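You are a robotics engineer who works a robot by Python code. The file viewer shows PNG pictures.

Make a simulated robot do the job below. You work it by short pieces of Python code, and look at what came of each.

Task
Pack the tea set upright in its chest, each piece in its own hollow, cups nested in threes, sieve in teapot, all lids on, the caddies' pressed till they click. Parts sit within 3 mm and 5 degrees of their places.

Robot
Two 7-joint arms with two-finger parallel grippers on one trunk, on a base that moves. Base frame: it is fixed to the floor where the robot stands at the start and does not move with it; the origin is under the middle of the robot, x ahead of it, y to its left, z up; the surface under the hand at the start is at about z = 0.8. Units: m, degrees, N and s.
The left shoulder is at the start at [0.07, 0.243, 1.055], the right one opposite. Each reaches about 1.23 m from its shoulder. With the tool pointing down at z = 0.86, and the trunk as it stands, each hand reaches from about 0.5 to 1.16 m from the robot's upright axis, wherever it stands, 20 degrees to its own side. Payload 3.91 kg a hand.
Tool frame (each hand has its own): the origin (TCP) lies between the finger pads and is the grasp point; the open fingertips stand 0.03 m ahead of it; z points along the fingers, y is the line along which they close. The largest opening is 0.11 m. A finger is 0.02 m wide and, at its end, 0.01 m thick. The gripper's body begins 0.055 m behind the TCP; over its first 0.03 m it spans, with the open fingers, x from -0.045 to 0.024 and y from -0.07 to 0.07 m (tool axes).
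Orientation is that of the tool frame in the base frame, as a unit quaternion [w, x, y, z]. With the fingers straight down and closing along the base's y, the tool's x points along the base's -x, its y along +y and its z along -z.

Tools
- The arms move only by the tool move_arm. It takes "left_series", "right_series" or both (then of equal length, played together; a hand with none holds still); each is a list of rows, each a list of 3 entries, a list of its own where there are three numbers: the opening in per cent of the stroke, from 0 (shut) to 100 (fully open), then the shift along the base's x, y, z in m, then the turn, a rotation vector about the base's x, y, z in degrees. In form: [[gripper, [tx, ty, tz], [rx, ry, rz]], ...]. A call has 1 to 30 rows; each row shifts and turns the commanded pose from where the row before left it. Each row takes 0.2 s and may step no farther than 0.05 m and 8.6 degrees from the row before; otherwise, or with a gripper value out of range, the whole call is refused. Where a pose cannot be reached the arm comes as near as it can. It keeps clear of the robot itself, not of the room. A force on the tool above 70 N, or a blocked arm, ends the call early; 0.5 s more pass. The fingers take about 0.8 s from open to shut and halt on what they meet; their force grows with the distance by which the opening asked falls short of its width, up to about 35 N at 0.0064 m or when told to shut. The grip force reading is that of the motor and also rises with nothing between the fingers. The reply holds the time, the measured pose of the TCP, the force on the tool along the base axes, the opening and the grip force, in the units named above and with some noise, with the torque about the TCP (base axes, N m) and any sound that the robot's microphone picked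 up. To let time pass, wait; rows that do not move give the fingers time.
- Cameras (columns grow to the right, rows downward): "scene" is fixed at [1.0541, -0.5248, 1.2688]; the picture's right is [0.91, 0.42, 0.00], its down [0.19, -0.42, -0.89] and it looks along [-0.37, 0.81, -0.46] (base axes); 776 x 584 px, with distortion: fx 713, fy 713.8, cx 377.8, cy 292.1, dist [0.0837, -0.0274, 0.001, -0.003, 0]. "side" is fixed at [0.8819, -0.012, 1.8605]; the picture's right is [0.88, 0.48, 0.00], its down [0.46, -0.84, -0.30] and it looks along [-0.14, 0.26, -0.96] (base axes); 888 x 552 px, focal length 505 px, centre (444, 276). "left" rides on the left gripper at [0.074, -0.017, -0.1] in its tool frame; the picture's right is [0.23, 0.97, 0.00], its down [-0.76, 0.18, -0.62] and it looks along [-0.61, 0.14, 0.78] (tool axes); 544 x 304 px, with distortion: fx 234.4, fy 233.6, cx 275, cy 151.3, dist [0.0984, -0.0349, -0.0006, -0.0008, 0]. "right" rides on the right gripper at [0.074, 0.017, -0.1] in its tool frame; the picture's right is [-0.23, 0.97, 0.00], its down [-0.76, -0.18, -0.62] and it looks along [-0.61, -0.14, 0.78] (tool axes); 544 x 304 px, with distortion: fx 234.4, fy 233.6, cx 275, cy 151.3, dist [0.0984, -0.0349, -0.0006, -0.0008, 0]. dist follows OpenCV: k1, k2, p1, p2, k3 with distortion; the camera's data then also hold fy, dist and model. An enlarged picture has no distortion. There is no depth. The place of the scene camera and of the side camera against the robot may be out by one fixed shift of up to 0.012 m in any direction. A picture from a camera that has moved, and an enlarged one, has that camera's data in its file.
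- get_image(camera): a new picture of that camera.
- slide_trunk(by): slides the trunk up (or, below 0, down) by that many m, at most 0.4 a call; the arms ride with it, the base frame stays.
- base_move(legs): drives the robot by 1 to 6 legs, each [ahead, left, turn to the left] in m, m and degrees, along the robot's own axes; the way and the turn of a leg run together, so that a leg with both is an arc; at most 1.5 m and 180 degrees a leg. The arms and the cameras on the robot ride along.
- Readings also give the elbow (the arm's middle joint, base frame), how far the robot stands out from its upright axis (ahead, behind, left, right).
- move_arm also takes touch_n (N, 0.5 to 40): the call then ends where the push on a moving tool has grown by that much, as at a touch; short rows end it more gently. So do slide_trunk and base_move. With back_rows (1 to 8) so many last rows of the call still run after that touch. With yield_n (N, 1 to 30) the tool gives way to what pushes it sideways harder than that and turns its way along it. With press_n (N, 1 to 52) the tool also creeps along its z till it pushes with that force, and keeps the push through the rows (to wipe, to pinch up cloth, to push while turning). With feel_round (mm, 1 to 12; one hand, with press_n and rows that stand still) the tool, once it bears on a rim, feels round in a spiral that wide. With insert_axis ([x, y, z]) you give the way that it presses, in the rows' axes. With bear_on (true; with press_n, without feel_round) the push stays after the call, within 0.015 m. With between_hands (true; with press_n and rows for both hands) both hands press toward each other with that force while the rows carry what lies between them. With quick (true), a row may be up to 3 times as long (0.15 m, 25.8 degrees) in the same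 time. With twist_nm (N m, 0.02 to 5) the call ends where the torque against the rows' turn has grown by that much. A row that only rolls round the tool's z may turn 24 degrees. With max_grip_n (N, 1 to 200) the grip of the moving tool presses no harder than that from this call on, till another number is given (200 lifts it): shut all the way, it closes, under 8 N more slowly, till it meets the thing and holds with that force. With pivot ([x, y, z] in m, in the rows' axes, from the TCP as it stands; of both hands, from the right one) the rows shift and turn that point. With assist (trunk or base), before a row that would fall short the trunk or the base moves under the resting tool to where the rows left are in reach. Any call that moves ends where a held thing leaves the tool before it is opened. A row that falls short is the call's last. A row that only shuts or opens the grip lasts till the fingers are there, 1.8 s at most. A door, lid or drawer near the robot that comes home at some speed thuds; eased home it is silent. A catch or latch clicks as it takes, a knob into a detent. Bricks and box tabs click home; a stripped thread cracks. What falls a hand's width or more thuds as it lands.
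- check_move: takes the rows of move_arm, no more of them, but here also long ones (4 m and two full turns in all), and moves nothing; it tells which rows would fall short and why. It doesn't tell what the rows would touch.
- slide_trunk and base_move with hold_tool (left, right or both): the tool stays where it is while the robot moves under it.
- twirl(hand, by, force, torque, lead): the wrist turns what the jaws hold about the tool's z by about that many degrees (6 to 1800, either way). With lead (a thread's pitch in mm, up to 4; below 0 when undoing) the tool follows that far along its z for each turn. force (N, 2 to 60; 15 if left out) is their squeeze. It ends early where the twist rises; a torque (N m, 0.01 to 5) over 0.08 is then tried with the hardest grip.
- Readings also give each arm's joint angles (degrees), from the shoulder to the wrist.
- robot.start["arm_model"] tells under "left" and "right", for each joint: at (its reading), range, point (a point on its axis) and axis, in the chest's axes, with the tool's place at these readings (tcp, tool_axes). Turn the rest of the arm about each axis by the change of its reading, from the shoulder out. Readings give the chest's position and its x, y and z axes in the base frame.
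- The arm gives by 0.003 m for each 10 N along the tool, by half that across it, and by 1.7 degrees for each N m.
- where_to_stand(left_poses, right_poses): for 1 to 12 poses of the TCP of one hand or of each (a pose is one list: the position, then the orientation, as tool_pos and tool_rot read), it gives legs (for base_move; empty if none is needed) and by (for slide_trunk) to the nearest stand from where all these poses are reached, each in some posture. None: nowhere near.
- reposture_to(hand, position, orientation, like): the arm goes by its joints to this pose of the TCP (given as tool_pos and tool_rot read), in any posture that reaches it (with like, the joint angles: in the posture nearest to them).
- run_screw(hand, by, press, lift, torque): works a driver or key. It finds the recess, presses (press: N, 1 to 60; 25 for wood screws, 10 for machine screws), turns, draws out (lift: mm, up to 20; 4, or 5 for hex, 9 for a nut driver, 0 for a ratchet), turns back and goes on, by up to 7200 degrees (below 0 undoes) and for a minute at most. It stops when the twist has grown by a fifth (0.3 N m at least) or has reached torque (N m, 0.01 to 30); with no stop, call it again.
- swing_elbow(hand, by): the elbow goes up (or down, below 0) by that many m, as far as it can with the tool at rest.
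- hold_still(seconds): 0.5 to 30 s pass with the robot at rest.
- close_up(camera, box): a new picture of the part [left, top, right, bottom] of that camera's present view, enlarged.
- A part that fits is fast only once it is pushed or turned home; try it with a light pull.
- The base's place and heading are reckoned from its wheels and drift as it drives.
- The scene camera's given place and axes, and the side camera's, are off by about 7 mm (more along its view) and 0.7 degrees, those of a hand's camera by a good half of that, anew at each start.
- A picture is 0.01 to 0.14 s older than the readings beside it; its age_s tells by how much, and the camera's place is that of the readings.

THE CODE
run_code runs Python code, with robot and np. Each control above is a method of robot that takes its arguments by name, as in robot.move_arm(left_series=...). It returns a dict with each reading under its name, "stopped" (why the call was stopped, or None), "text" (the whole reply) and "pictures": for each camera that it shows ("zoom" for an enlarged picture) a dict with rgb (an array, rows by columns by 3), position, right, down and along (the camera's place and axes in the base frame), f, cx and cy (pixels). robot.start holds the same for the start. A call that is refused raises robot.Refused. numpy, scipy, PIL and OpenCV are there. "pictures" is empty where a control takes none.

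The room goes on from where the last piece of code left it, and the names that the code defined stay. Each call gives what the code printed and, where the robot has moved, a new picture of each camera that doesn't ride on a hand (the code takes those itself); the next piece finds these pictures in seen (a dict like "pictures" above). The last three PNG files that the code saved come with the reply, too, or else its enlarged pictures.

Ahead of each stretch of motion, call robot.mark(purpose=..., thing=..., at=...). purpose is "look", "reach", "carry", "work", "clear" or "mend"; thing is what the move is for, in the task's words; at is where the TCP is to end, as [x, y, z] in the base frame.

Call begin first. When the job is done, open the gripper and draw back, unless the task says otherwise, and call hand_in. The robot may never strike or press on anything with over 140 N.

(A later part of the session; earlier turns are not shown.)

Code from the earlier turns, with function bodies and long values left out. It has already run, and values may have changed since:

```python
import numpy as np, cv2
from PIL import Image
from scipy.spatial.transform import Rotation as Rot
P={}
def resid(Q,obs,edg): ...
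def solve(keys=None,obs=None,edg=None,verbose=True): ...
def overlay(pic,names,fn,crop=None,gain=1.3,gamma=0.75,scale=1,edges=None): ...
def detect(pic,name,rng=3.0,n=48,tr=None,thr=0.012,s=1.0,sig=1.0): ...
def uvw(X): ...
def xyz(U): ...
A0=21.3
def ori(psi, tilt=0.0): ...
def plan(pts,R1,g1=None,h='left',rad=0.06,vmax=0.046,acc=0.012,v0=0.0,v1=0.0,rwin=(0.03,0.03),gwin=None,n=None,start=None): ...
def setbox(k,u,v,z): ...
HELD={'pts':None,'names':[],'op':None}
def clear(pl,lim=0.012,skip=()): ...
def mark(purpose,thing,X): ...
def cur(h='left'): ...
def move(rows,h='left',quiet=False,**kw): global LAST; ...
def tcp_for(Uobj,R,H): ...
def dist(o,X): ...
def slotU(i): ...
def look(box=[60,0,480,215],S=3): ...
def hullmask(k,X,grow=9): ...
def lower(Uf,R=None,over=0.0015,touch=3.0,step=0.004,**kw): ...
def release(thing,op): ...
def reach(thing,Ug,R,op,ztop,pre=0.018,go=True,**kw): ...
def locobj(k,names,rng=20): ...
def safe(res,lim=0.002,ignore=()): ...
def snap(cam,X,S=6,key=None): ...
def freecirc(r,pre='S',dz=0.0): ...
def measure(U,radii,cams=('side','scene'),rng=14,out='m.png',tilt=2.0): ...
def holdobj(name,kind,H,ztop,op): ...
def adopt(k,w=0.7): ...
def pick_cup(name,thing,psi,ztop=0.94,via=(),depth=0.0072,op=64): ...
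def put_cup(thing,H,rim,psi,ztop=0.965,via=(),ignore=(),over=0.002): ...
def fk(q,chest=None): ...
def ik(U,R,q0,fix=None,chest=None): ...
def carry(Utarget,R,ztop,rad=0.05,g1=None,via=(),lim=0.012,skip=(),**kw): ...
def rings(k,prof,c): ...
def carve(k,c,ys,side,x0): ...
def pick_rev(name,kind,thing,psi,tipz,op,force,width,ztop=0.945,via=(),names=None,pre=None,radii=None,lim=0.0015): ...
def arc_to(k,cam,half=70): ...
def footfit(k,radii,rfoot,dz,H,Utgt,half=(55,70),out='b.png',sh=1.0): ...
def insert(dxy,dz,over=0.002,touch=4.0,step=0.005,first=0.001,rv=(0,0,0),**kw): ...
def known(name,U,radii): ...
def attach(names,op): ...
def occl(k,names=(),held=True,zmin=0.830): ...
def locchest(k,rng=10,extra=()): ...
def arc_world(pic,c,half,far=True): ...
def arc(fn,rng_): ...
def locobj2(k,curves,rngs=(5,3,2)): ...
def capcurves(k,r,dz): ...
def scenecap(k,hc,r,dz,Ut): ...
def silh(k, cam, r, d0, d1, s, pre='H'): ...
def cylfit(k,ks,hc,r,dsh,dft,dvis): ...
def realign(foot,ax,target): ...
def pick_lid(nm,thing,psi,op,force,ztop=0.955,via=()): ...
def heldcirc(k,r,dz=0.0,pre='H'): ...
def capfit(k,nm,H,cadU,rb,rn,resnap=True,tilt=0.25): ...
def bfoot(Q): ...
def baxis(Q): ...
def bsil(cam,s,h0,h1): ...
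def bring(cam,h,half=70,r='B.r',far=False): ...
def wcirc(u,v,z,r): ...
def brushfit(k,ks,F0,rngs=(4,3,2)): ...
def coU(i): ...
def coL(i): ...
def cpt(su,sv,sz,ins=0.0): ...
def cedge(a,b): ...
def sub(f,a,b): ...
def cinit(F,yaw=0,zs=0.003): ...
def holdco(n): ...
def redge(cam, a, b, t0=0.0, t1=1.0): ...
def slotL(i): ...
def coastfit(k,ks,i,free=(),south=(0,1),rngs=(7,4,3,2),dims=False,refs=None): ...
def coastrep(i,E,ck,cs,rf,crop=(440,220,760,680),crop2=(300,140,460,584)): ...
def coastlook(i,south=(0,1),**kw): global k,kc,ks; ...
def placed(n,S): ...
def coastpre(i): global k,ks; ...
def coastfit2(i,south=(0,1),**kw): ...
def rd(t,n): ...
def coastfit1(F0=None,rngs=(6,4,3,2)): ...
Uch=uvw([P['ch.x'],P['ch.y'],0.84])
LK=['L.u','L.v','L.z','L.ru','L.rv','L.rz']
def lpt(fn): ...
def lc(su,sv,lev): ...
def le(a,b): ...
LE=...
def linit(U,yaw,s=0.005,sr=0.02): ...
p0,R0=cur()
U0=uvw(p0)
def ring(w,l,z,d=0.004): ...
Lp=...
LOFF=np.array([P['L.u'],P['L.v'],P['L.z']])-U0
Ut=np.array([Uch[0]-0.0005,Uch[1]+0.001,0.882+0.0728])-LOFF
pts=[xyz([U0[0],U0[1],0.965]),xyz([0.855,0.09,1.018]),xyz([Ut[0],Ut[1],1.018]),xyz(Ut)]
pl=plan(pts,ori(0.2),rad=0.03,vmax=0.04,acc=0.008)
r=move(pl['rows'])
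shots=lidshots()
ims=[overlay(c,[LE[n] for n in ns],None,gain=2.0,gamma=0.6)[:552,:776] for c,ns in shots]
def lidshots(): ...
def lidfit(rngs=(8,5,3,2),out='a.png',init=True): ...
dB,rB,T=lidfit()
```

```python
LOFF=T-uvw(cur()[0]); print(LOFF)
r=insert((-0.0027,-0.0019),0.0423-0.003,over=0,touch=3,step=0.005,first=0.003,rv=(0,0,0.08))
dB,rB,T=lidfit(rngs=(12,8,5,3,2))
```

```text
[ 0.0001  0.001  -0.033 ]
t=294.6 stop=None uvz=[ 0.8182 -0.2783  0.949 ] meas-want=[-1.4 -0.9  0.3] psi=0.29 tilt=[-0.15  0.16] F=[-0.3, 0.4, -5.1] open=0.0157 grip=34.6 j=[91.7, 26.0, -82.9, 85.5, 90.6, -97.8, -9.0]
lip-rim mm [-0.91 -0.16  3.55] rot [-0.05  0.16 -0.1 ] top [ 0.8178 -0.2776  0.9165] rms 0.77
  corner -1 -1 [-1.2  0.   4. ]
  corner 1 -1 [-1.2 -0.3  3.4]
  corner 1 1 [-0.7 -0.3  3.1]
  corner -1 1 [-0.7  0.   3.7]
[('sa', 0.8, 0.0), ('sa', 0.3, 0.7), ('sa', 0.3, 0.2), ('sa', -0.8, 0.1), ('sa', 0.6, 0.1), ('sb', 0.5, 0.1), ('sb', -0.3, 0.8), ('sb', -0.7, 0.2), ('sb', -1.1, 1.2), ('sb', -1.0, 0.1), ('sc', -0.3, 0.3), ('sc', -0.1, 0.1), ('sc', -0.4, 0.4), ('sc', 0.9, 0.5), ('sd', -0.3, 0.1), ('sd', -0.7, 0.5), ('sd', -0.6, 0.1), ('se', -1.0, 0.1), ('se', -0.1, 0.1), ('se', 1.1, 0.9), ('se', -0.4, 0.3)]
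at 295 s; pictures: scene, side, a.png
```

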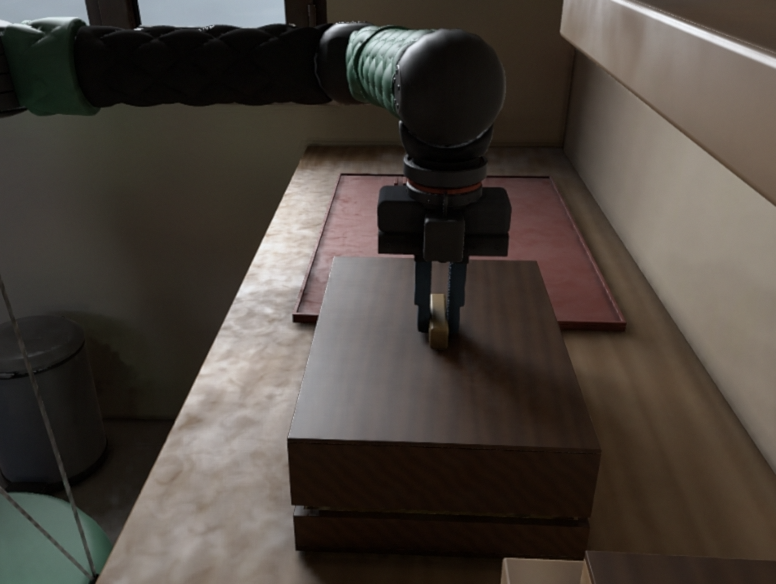

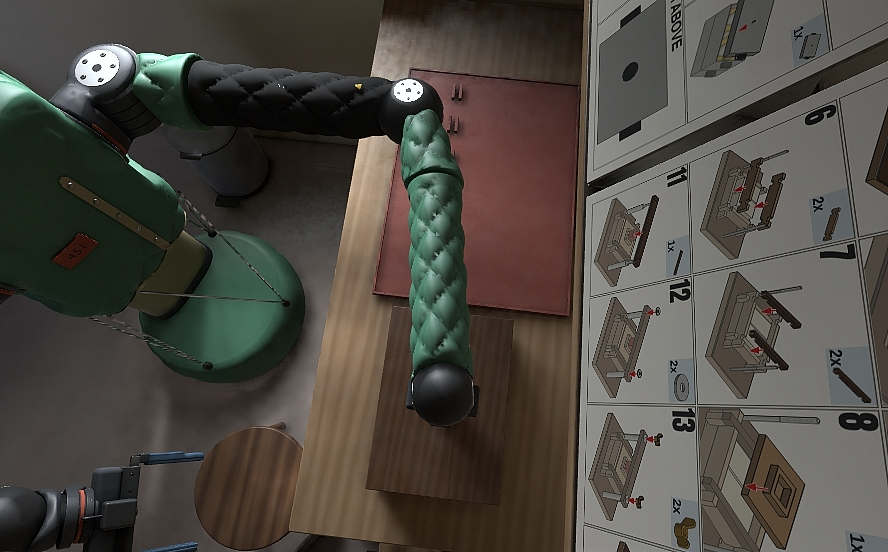

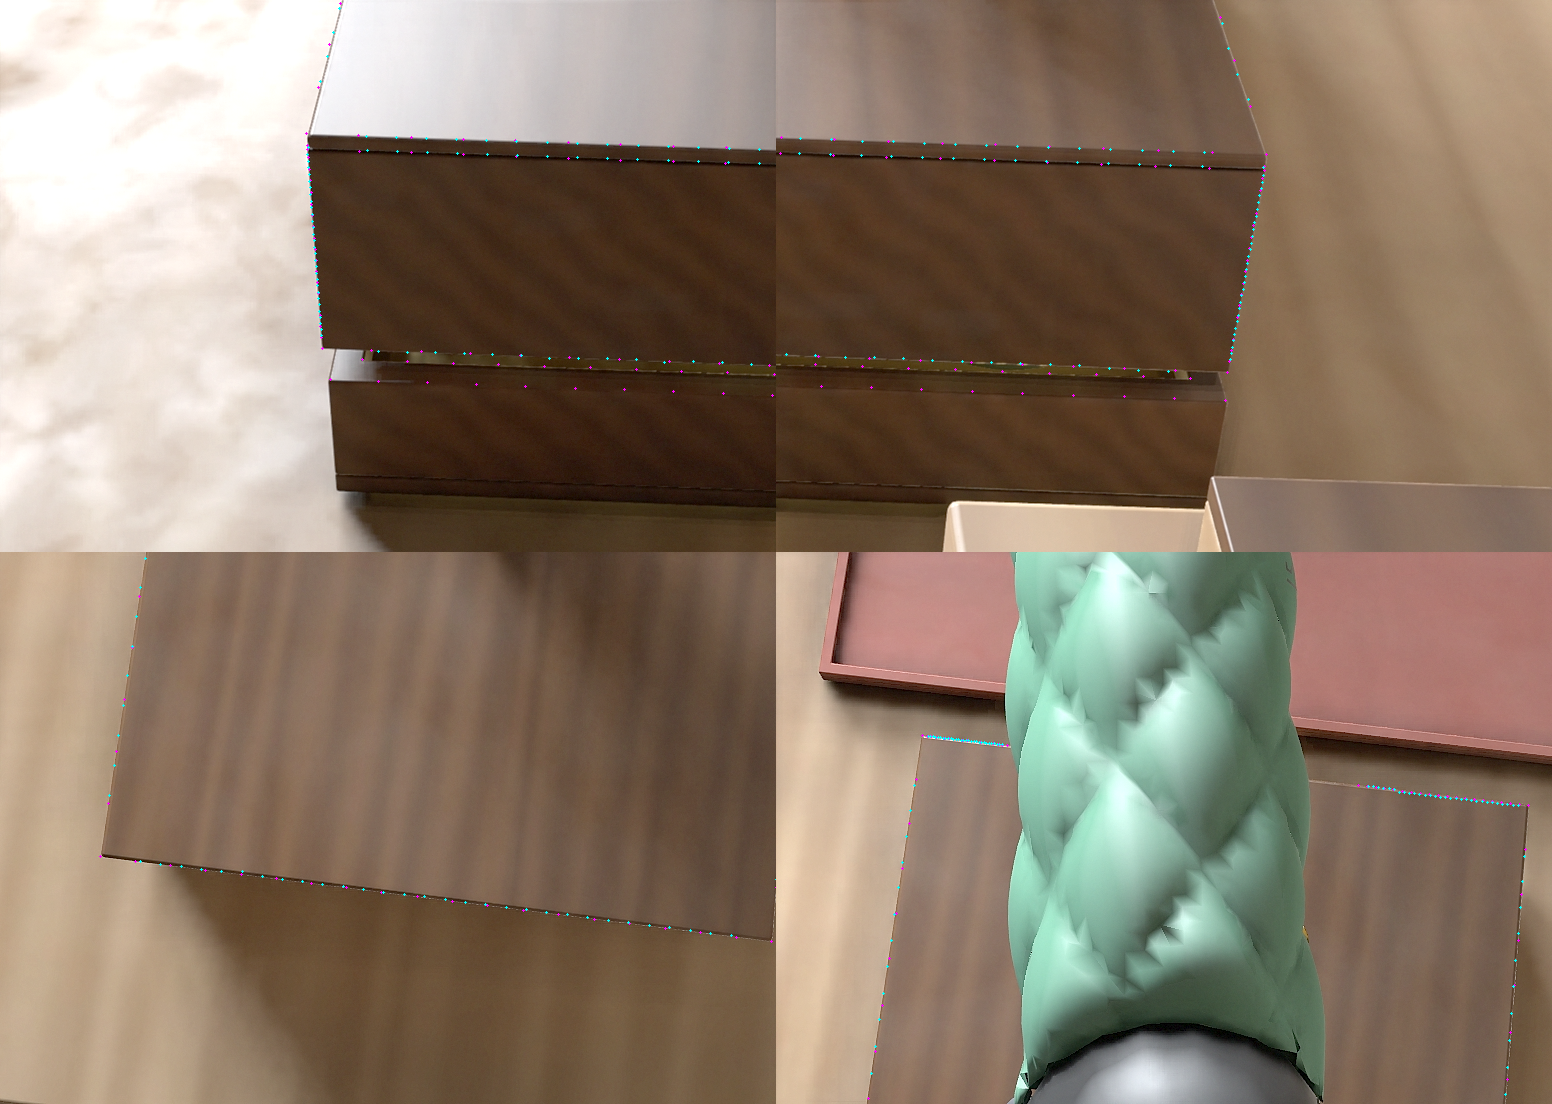

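```python
LOFF=T-uvw(cur()[0])
r=insert((0.0011,0.0002),0.0102,over=0.003,touch=6,step=0.0025,first=0.0008,rv=(0,0,0.08)); print(r['left_torque'])
dB,rB,T=lidfit(rngs=(8,5,3,2))
```

```text
t=296.3 stop=stopped in row 6 (left hand): the force on the tool changed by as much as was asked; the commanded pose now lies on the row's line, as far along as the tool got uvz=[ 0.8184 -0.2789  0.9379] meas-want=[-1.  -0.8  2.1] psi=0.25 tilt=[-0.12  0.25] F=[-0.5, 0.3, -2.4] open=0.0157 grip=34.7 j=[91.2, 26.2, -83.3, 85.6, 90.2, -97.1, -9.0]
   | stopped in row 6 (left hand): the force on the tool changed by as much as was asked; the commanded pose now lies on the row's line, as far along as the tool got
[0.07, -0.21, 0.03]
lip-rim mm [-0.18  0.21 -6.44] rot [-0.15  0.01 -0.04] top [ 0.8183 -0.2771  0.9065] rms 0.98
  corner -1 -1 [-0.3  0.3 -6. ]
  corner 1 -1 [-0.3  0.1 -6.1]
  corner 1 1 [-0.1  0.1 -6.9]
  corner -1 1 [-0.1  0.3 -6.8]
[('sa', -0.2, 0.1), ('sa', 0.3, 0.2), ('sa', 0.3, 0.1), ('sa', -0.6, 1.4), ('sa', 0.4, 0.1), ('sb', -0.4, 0.1), ('sb', 0.5, 0.1), ('sb', -0.6, 0.2), ('sb', -1.6, 1.0), ('sb', -0.3, 1.3), ('sc', -0.3, 1.3), ('sc', -0.7, 1.1), ('sc', -0.5, 0.4), ('sc', 0.9, 0.5), ('sd', -0.1, 0.1), ('sd', -1.2, 0.3), ('sd', -0.2, 0.1), ('se', -0.7, 0.1), ('se', 0.3, 1.1), ('se', 1.2, 0.1), ('se', -0.1, 0.2)]
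at 296 s; pictures: scene, side, a.png
```

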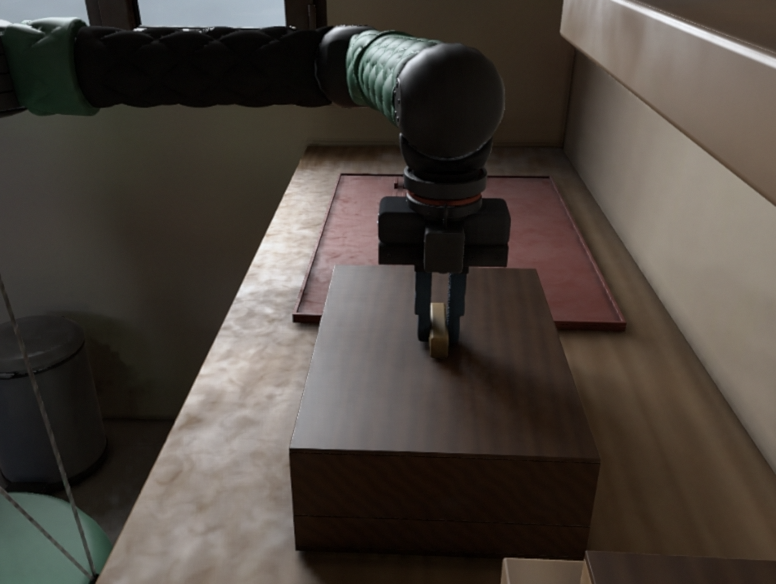

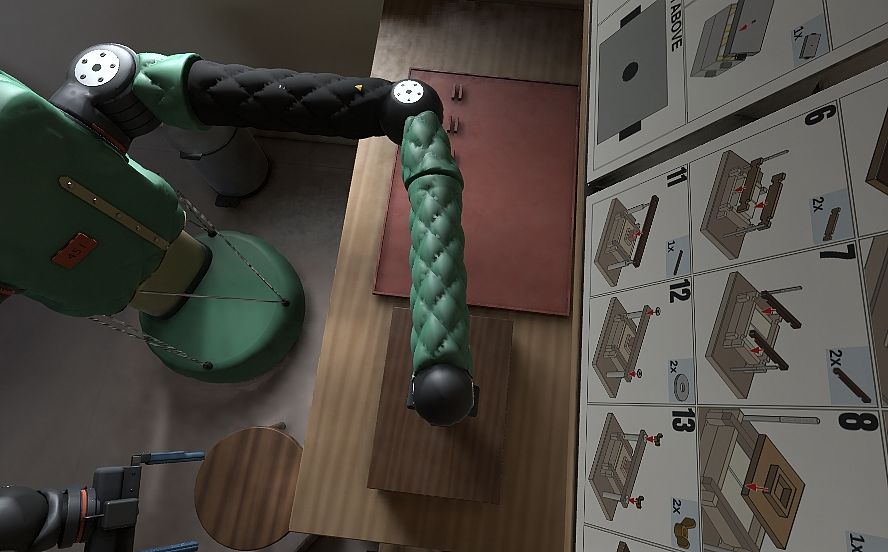

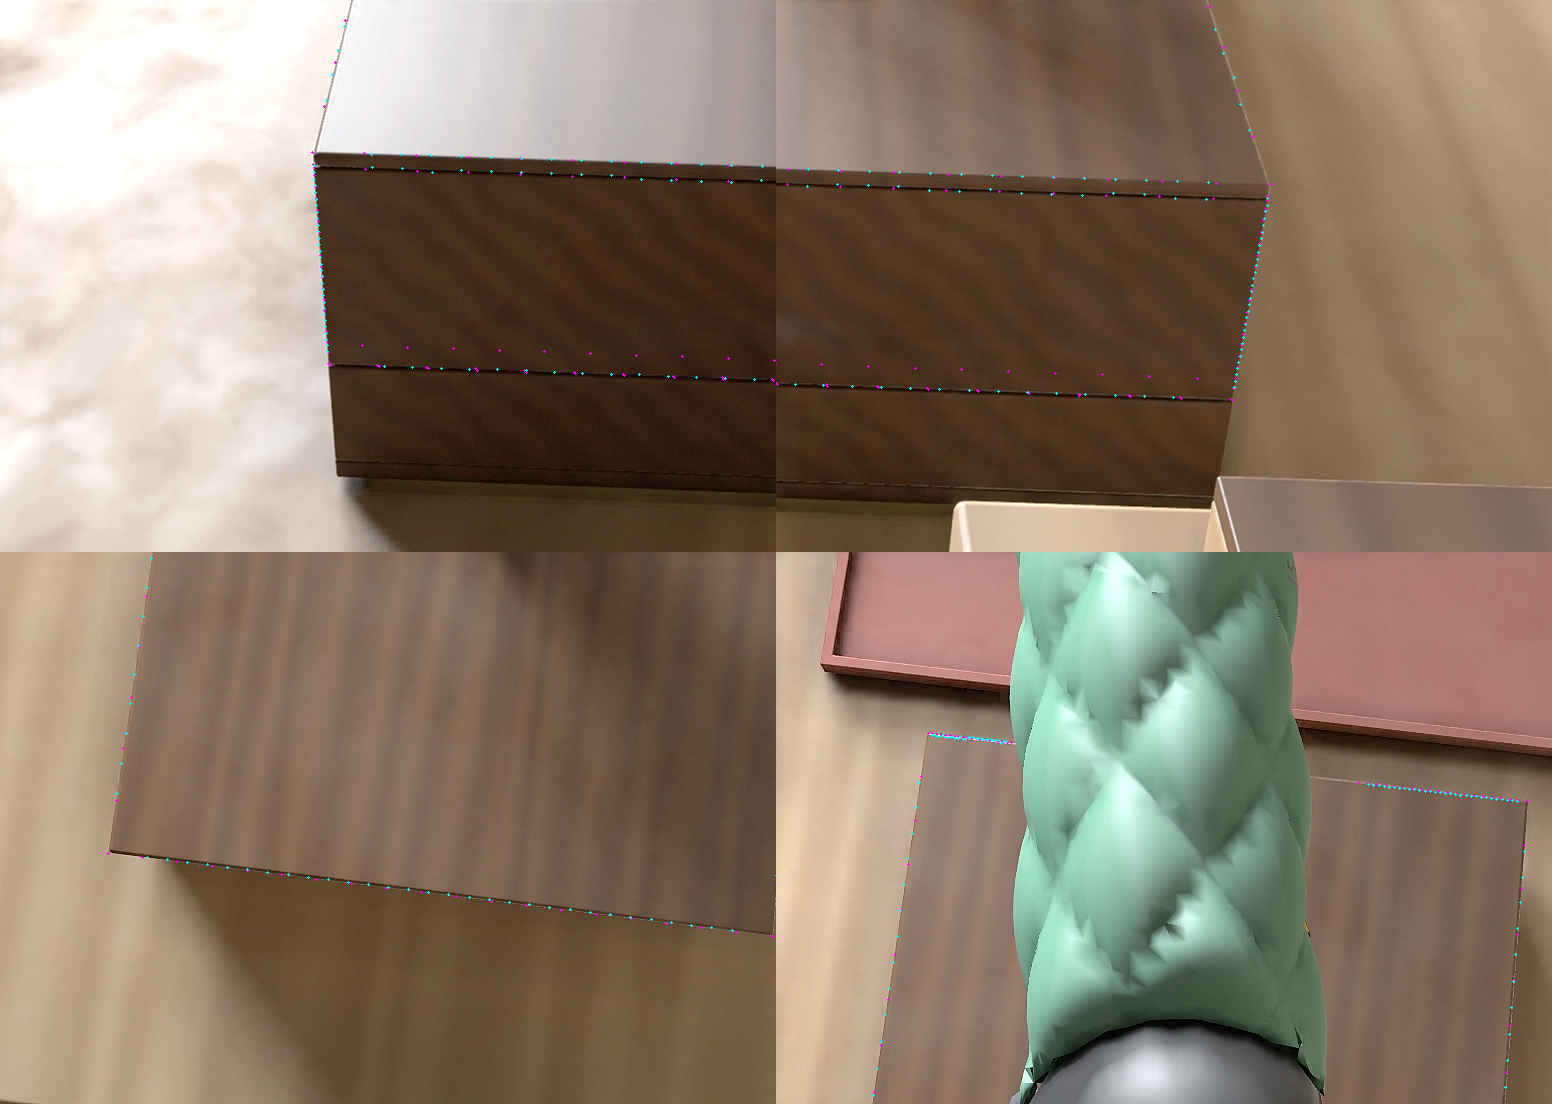

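```python
release('chest lid',40)
setbox('lid',(Uch[0]-0.116,Uch[0]+0.116),(Uch[1]-0.163,Uch[1]+0.163),(0.84,0.9065)); setbox('lidh',(Uch[0]-0.008,Uch[0]+0.008),(Uch[1]-0.034,Uch[1]+0.034),(0.9065,0.929))
U0=uvw(cur()[0]); Ue=np.array([0.68,-0.14,1.04])
pl=plan([xyz([U0[0],U0[1],1.0]),xyz(Ue)],ori(0.2),100,rad=0.03,gwin=(0.05,0.16))
res=clear(pl,0.02); print(robot.check_move(left_series=pl['rows'])['text']); safe(res,0.0,ignore=('lid',))
mark('clear','chest lid',xyz(Ue)); r=move(pl['rows'])
LOFF=np.array([Uch[0],Uch[1],0.9063])-uvw(cur()[0]); dB,rB,T=lidfit(rngs=(5,3,2))
k2=snap('scene',xyz(Uch+[0,0,0.03]),S=1.7,key='s2'); overlay(k2,[],'b.png',gain=1.6,gamma=0.7)
```

```text
t=296.8 stop=None uvz=[ 0.8187 -0.2788  0.938 ] meas-want=[1.3 0.1 0.5] psi=0.27 tilt=[-0.1   0.25] F=[0.7, -0.2, 0.1] open=0.0435 grip=0.1 j=[91.2, 26.1, -83.4, 85.4, 90.2, -97.2, -9.1]
11 rows; near: hand-lid 3.3@1, hand-lidh 13.8@1
every row is in reach
t=299.4 stop=None uvz=[ 0.6797 -0.1399  1.0403] meas-want=[-1.1  0.4  1. ] psi=0.21 tilt=[ 0.12 -0.07] F=[0.1, 0.1, 0.3] open=0.11 grip=0.0 j=[96.3, 41.1, -77.3, 112.2, 100.5, -103.3, 4.4]
lip-rim mm [-0.16  0.03 -6.56] rot [-0.21  0.05 -0.02] top [ 0.8184 -0.2772  0.9064] rms 0.84
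  corner -1 -1 [-0.2  0.1 -5.9]
  corner 1 -1 [-0.2  0.  -6.1]
  corner 1 1 [-0.1 -0.  -7.2]
  corner -1 1 [-0.1  0.1 -7. ]
[('sa', 0.0, 0.0), ('sa', 0.3, 0.3), ('sa', 0.4, 0.2), ('sa', -1.0, 1.2), ('sa', 0.3, 0.1), ('sb', -0.3, 0.1), ('sb', 0.3, 0.1), ('sb', -0.4, 0.2), ('sb', 0.3, 0.1), ('sb', 0.2, 1.2), ('sc', -0.2, 0.6), ('sc', -0.4, 0.1), ('sc', -0.2, 0.4), ('sc', 0.9, 0.5), ('sd', -0.3, 0.1), ('sd', -1.3, 0.2), ('sd', -0.1, 0.4), ('se', -0.6, 0.1), ('se', 0.4, 1.1), ('se', 1.0, 0.1), ('se', -1.3, 1.1)]
at 299 s; pictures: scene, side, a.png, b.png
```

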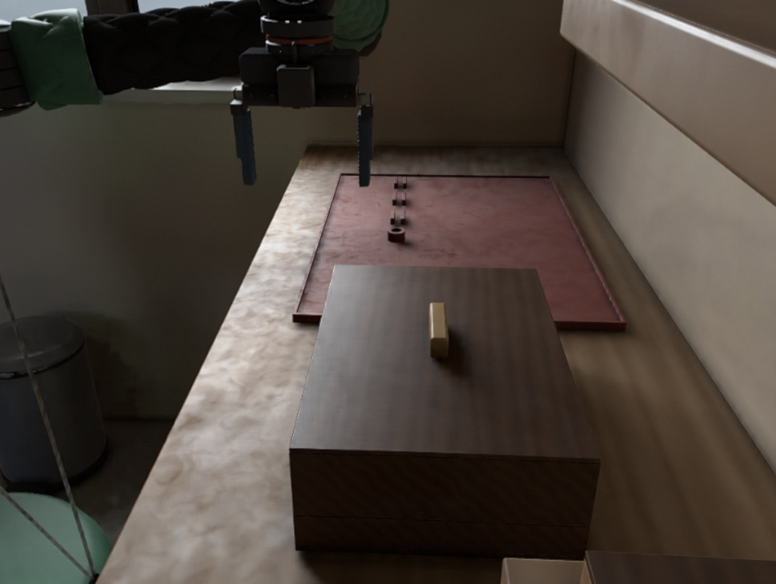

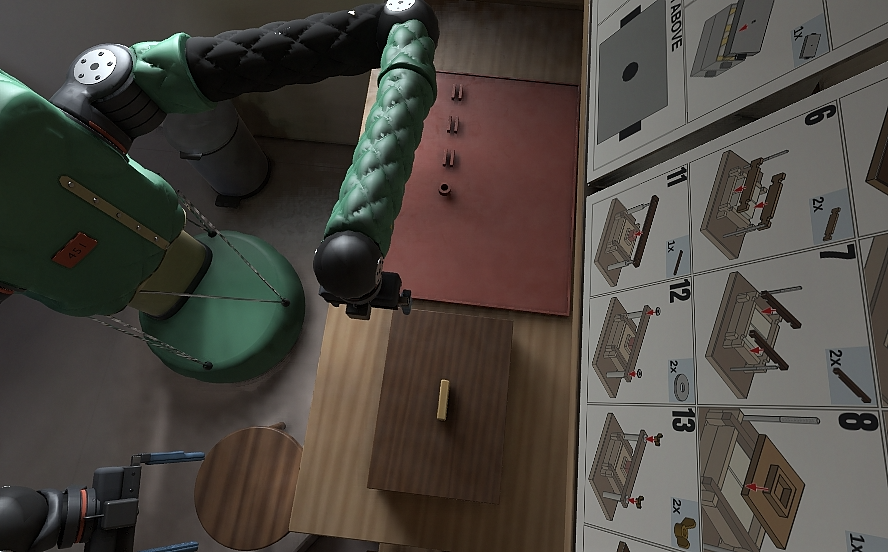

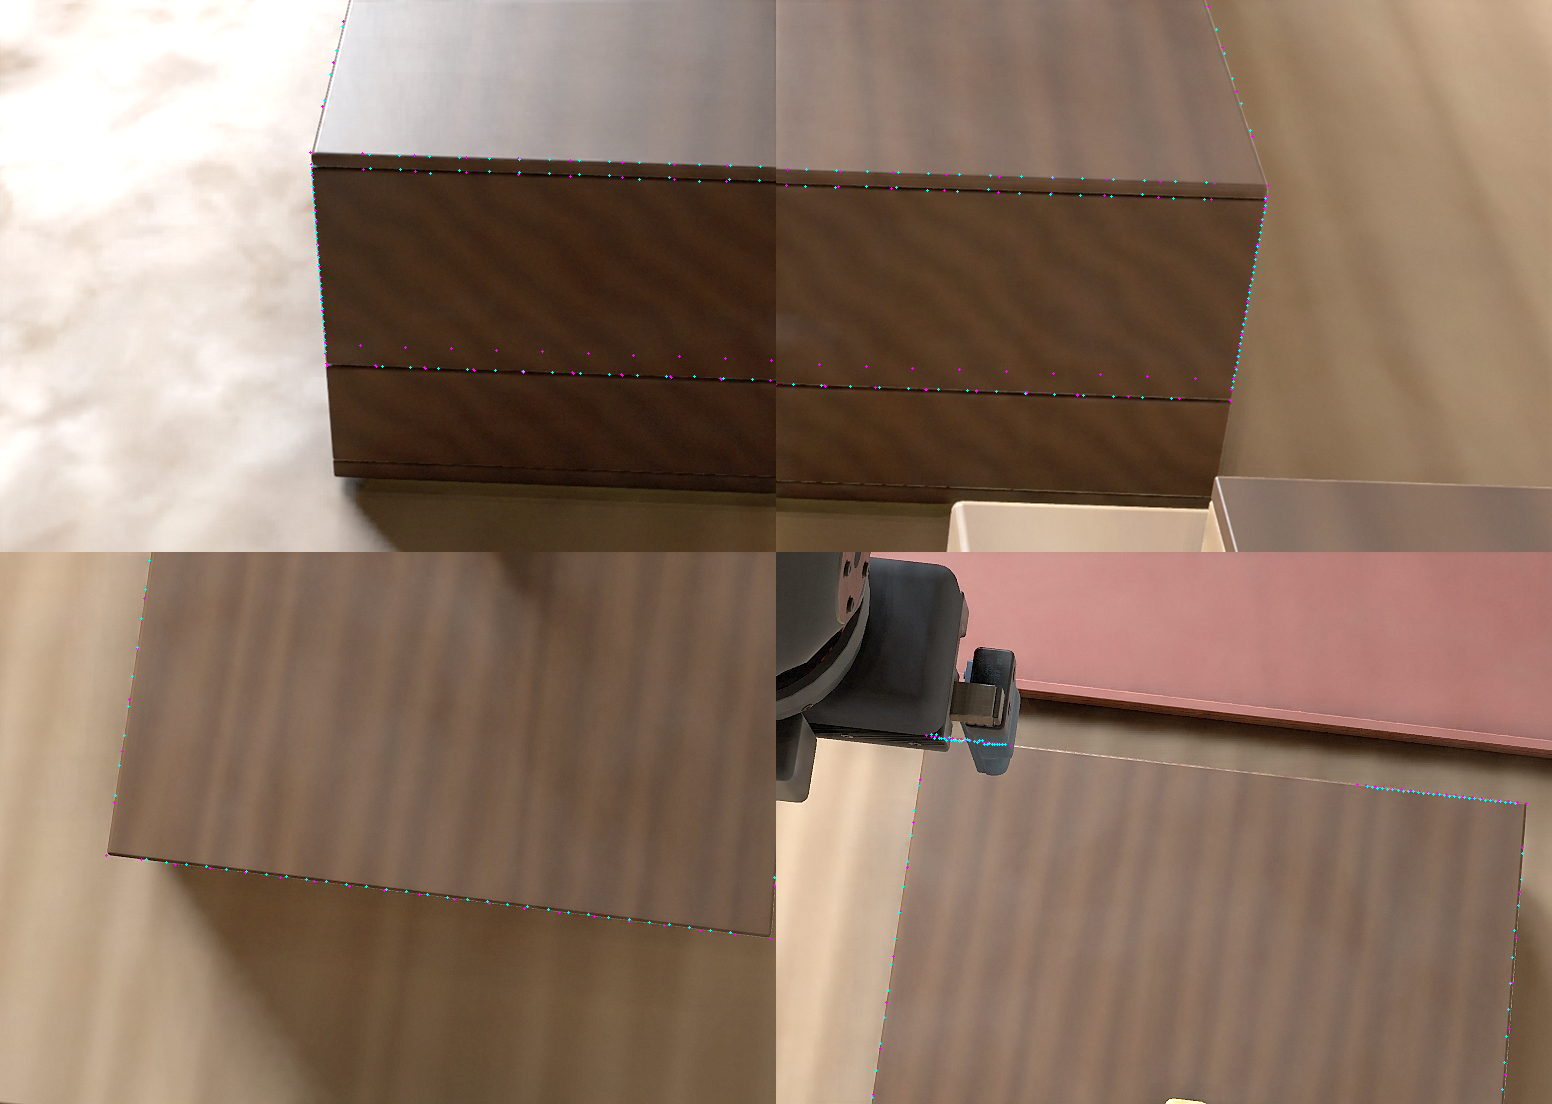

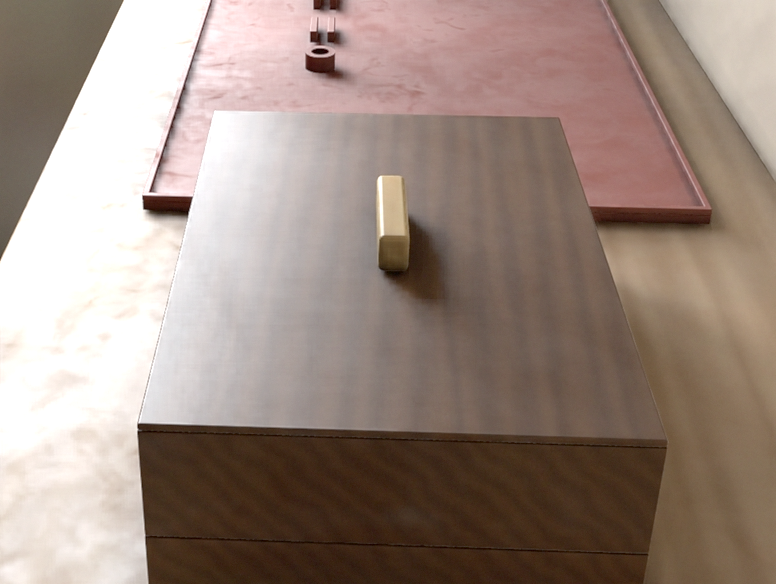

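Request:
hand_in()

```text
Handed in.
```

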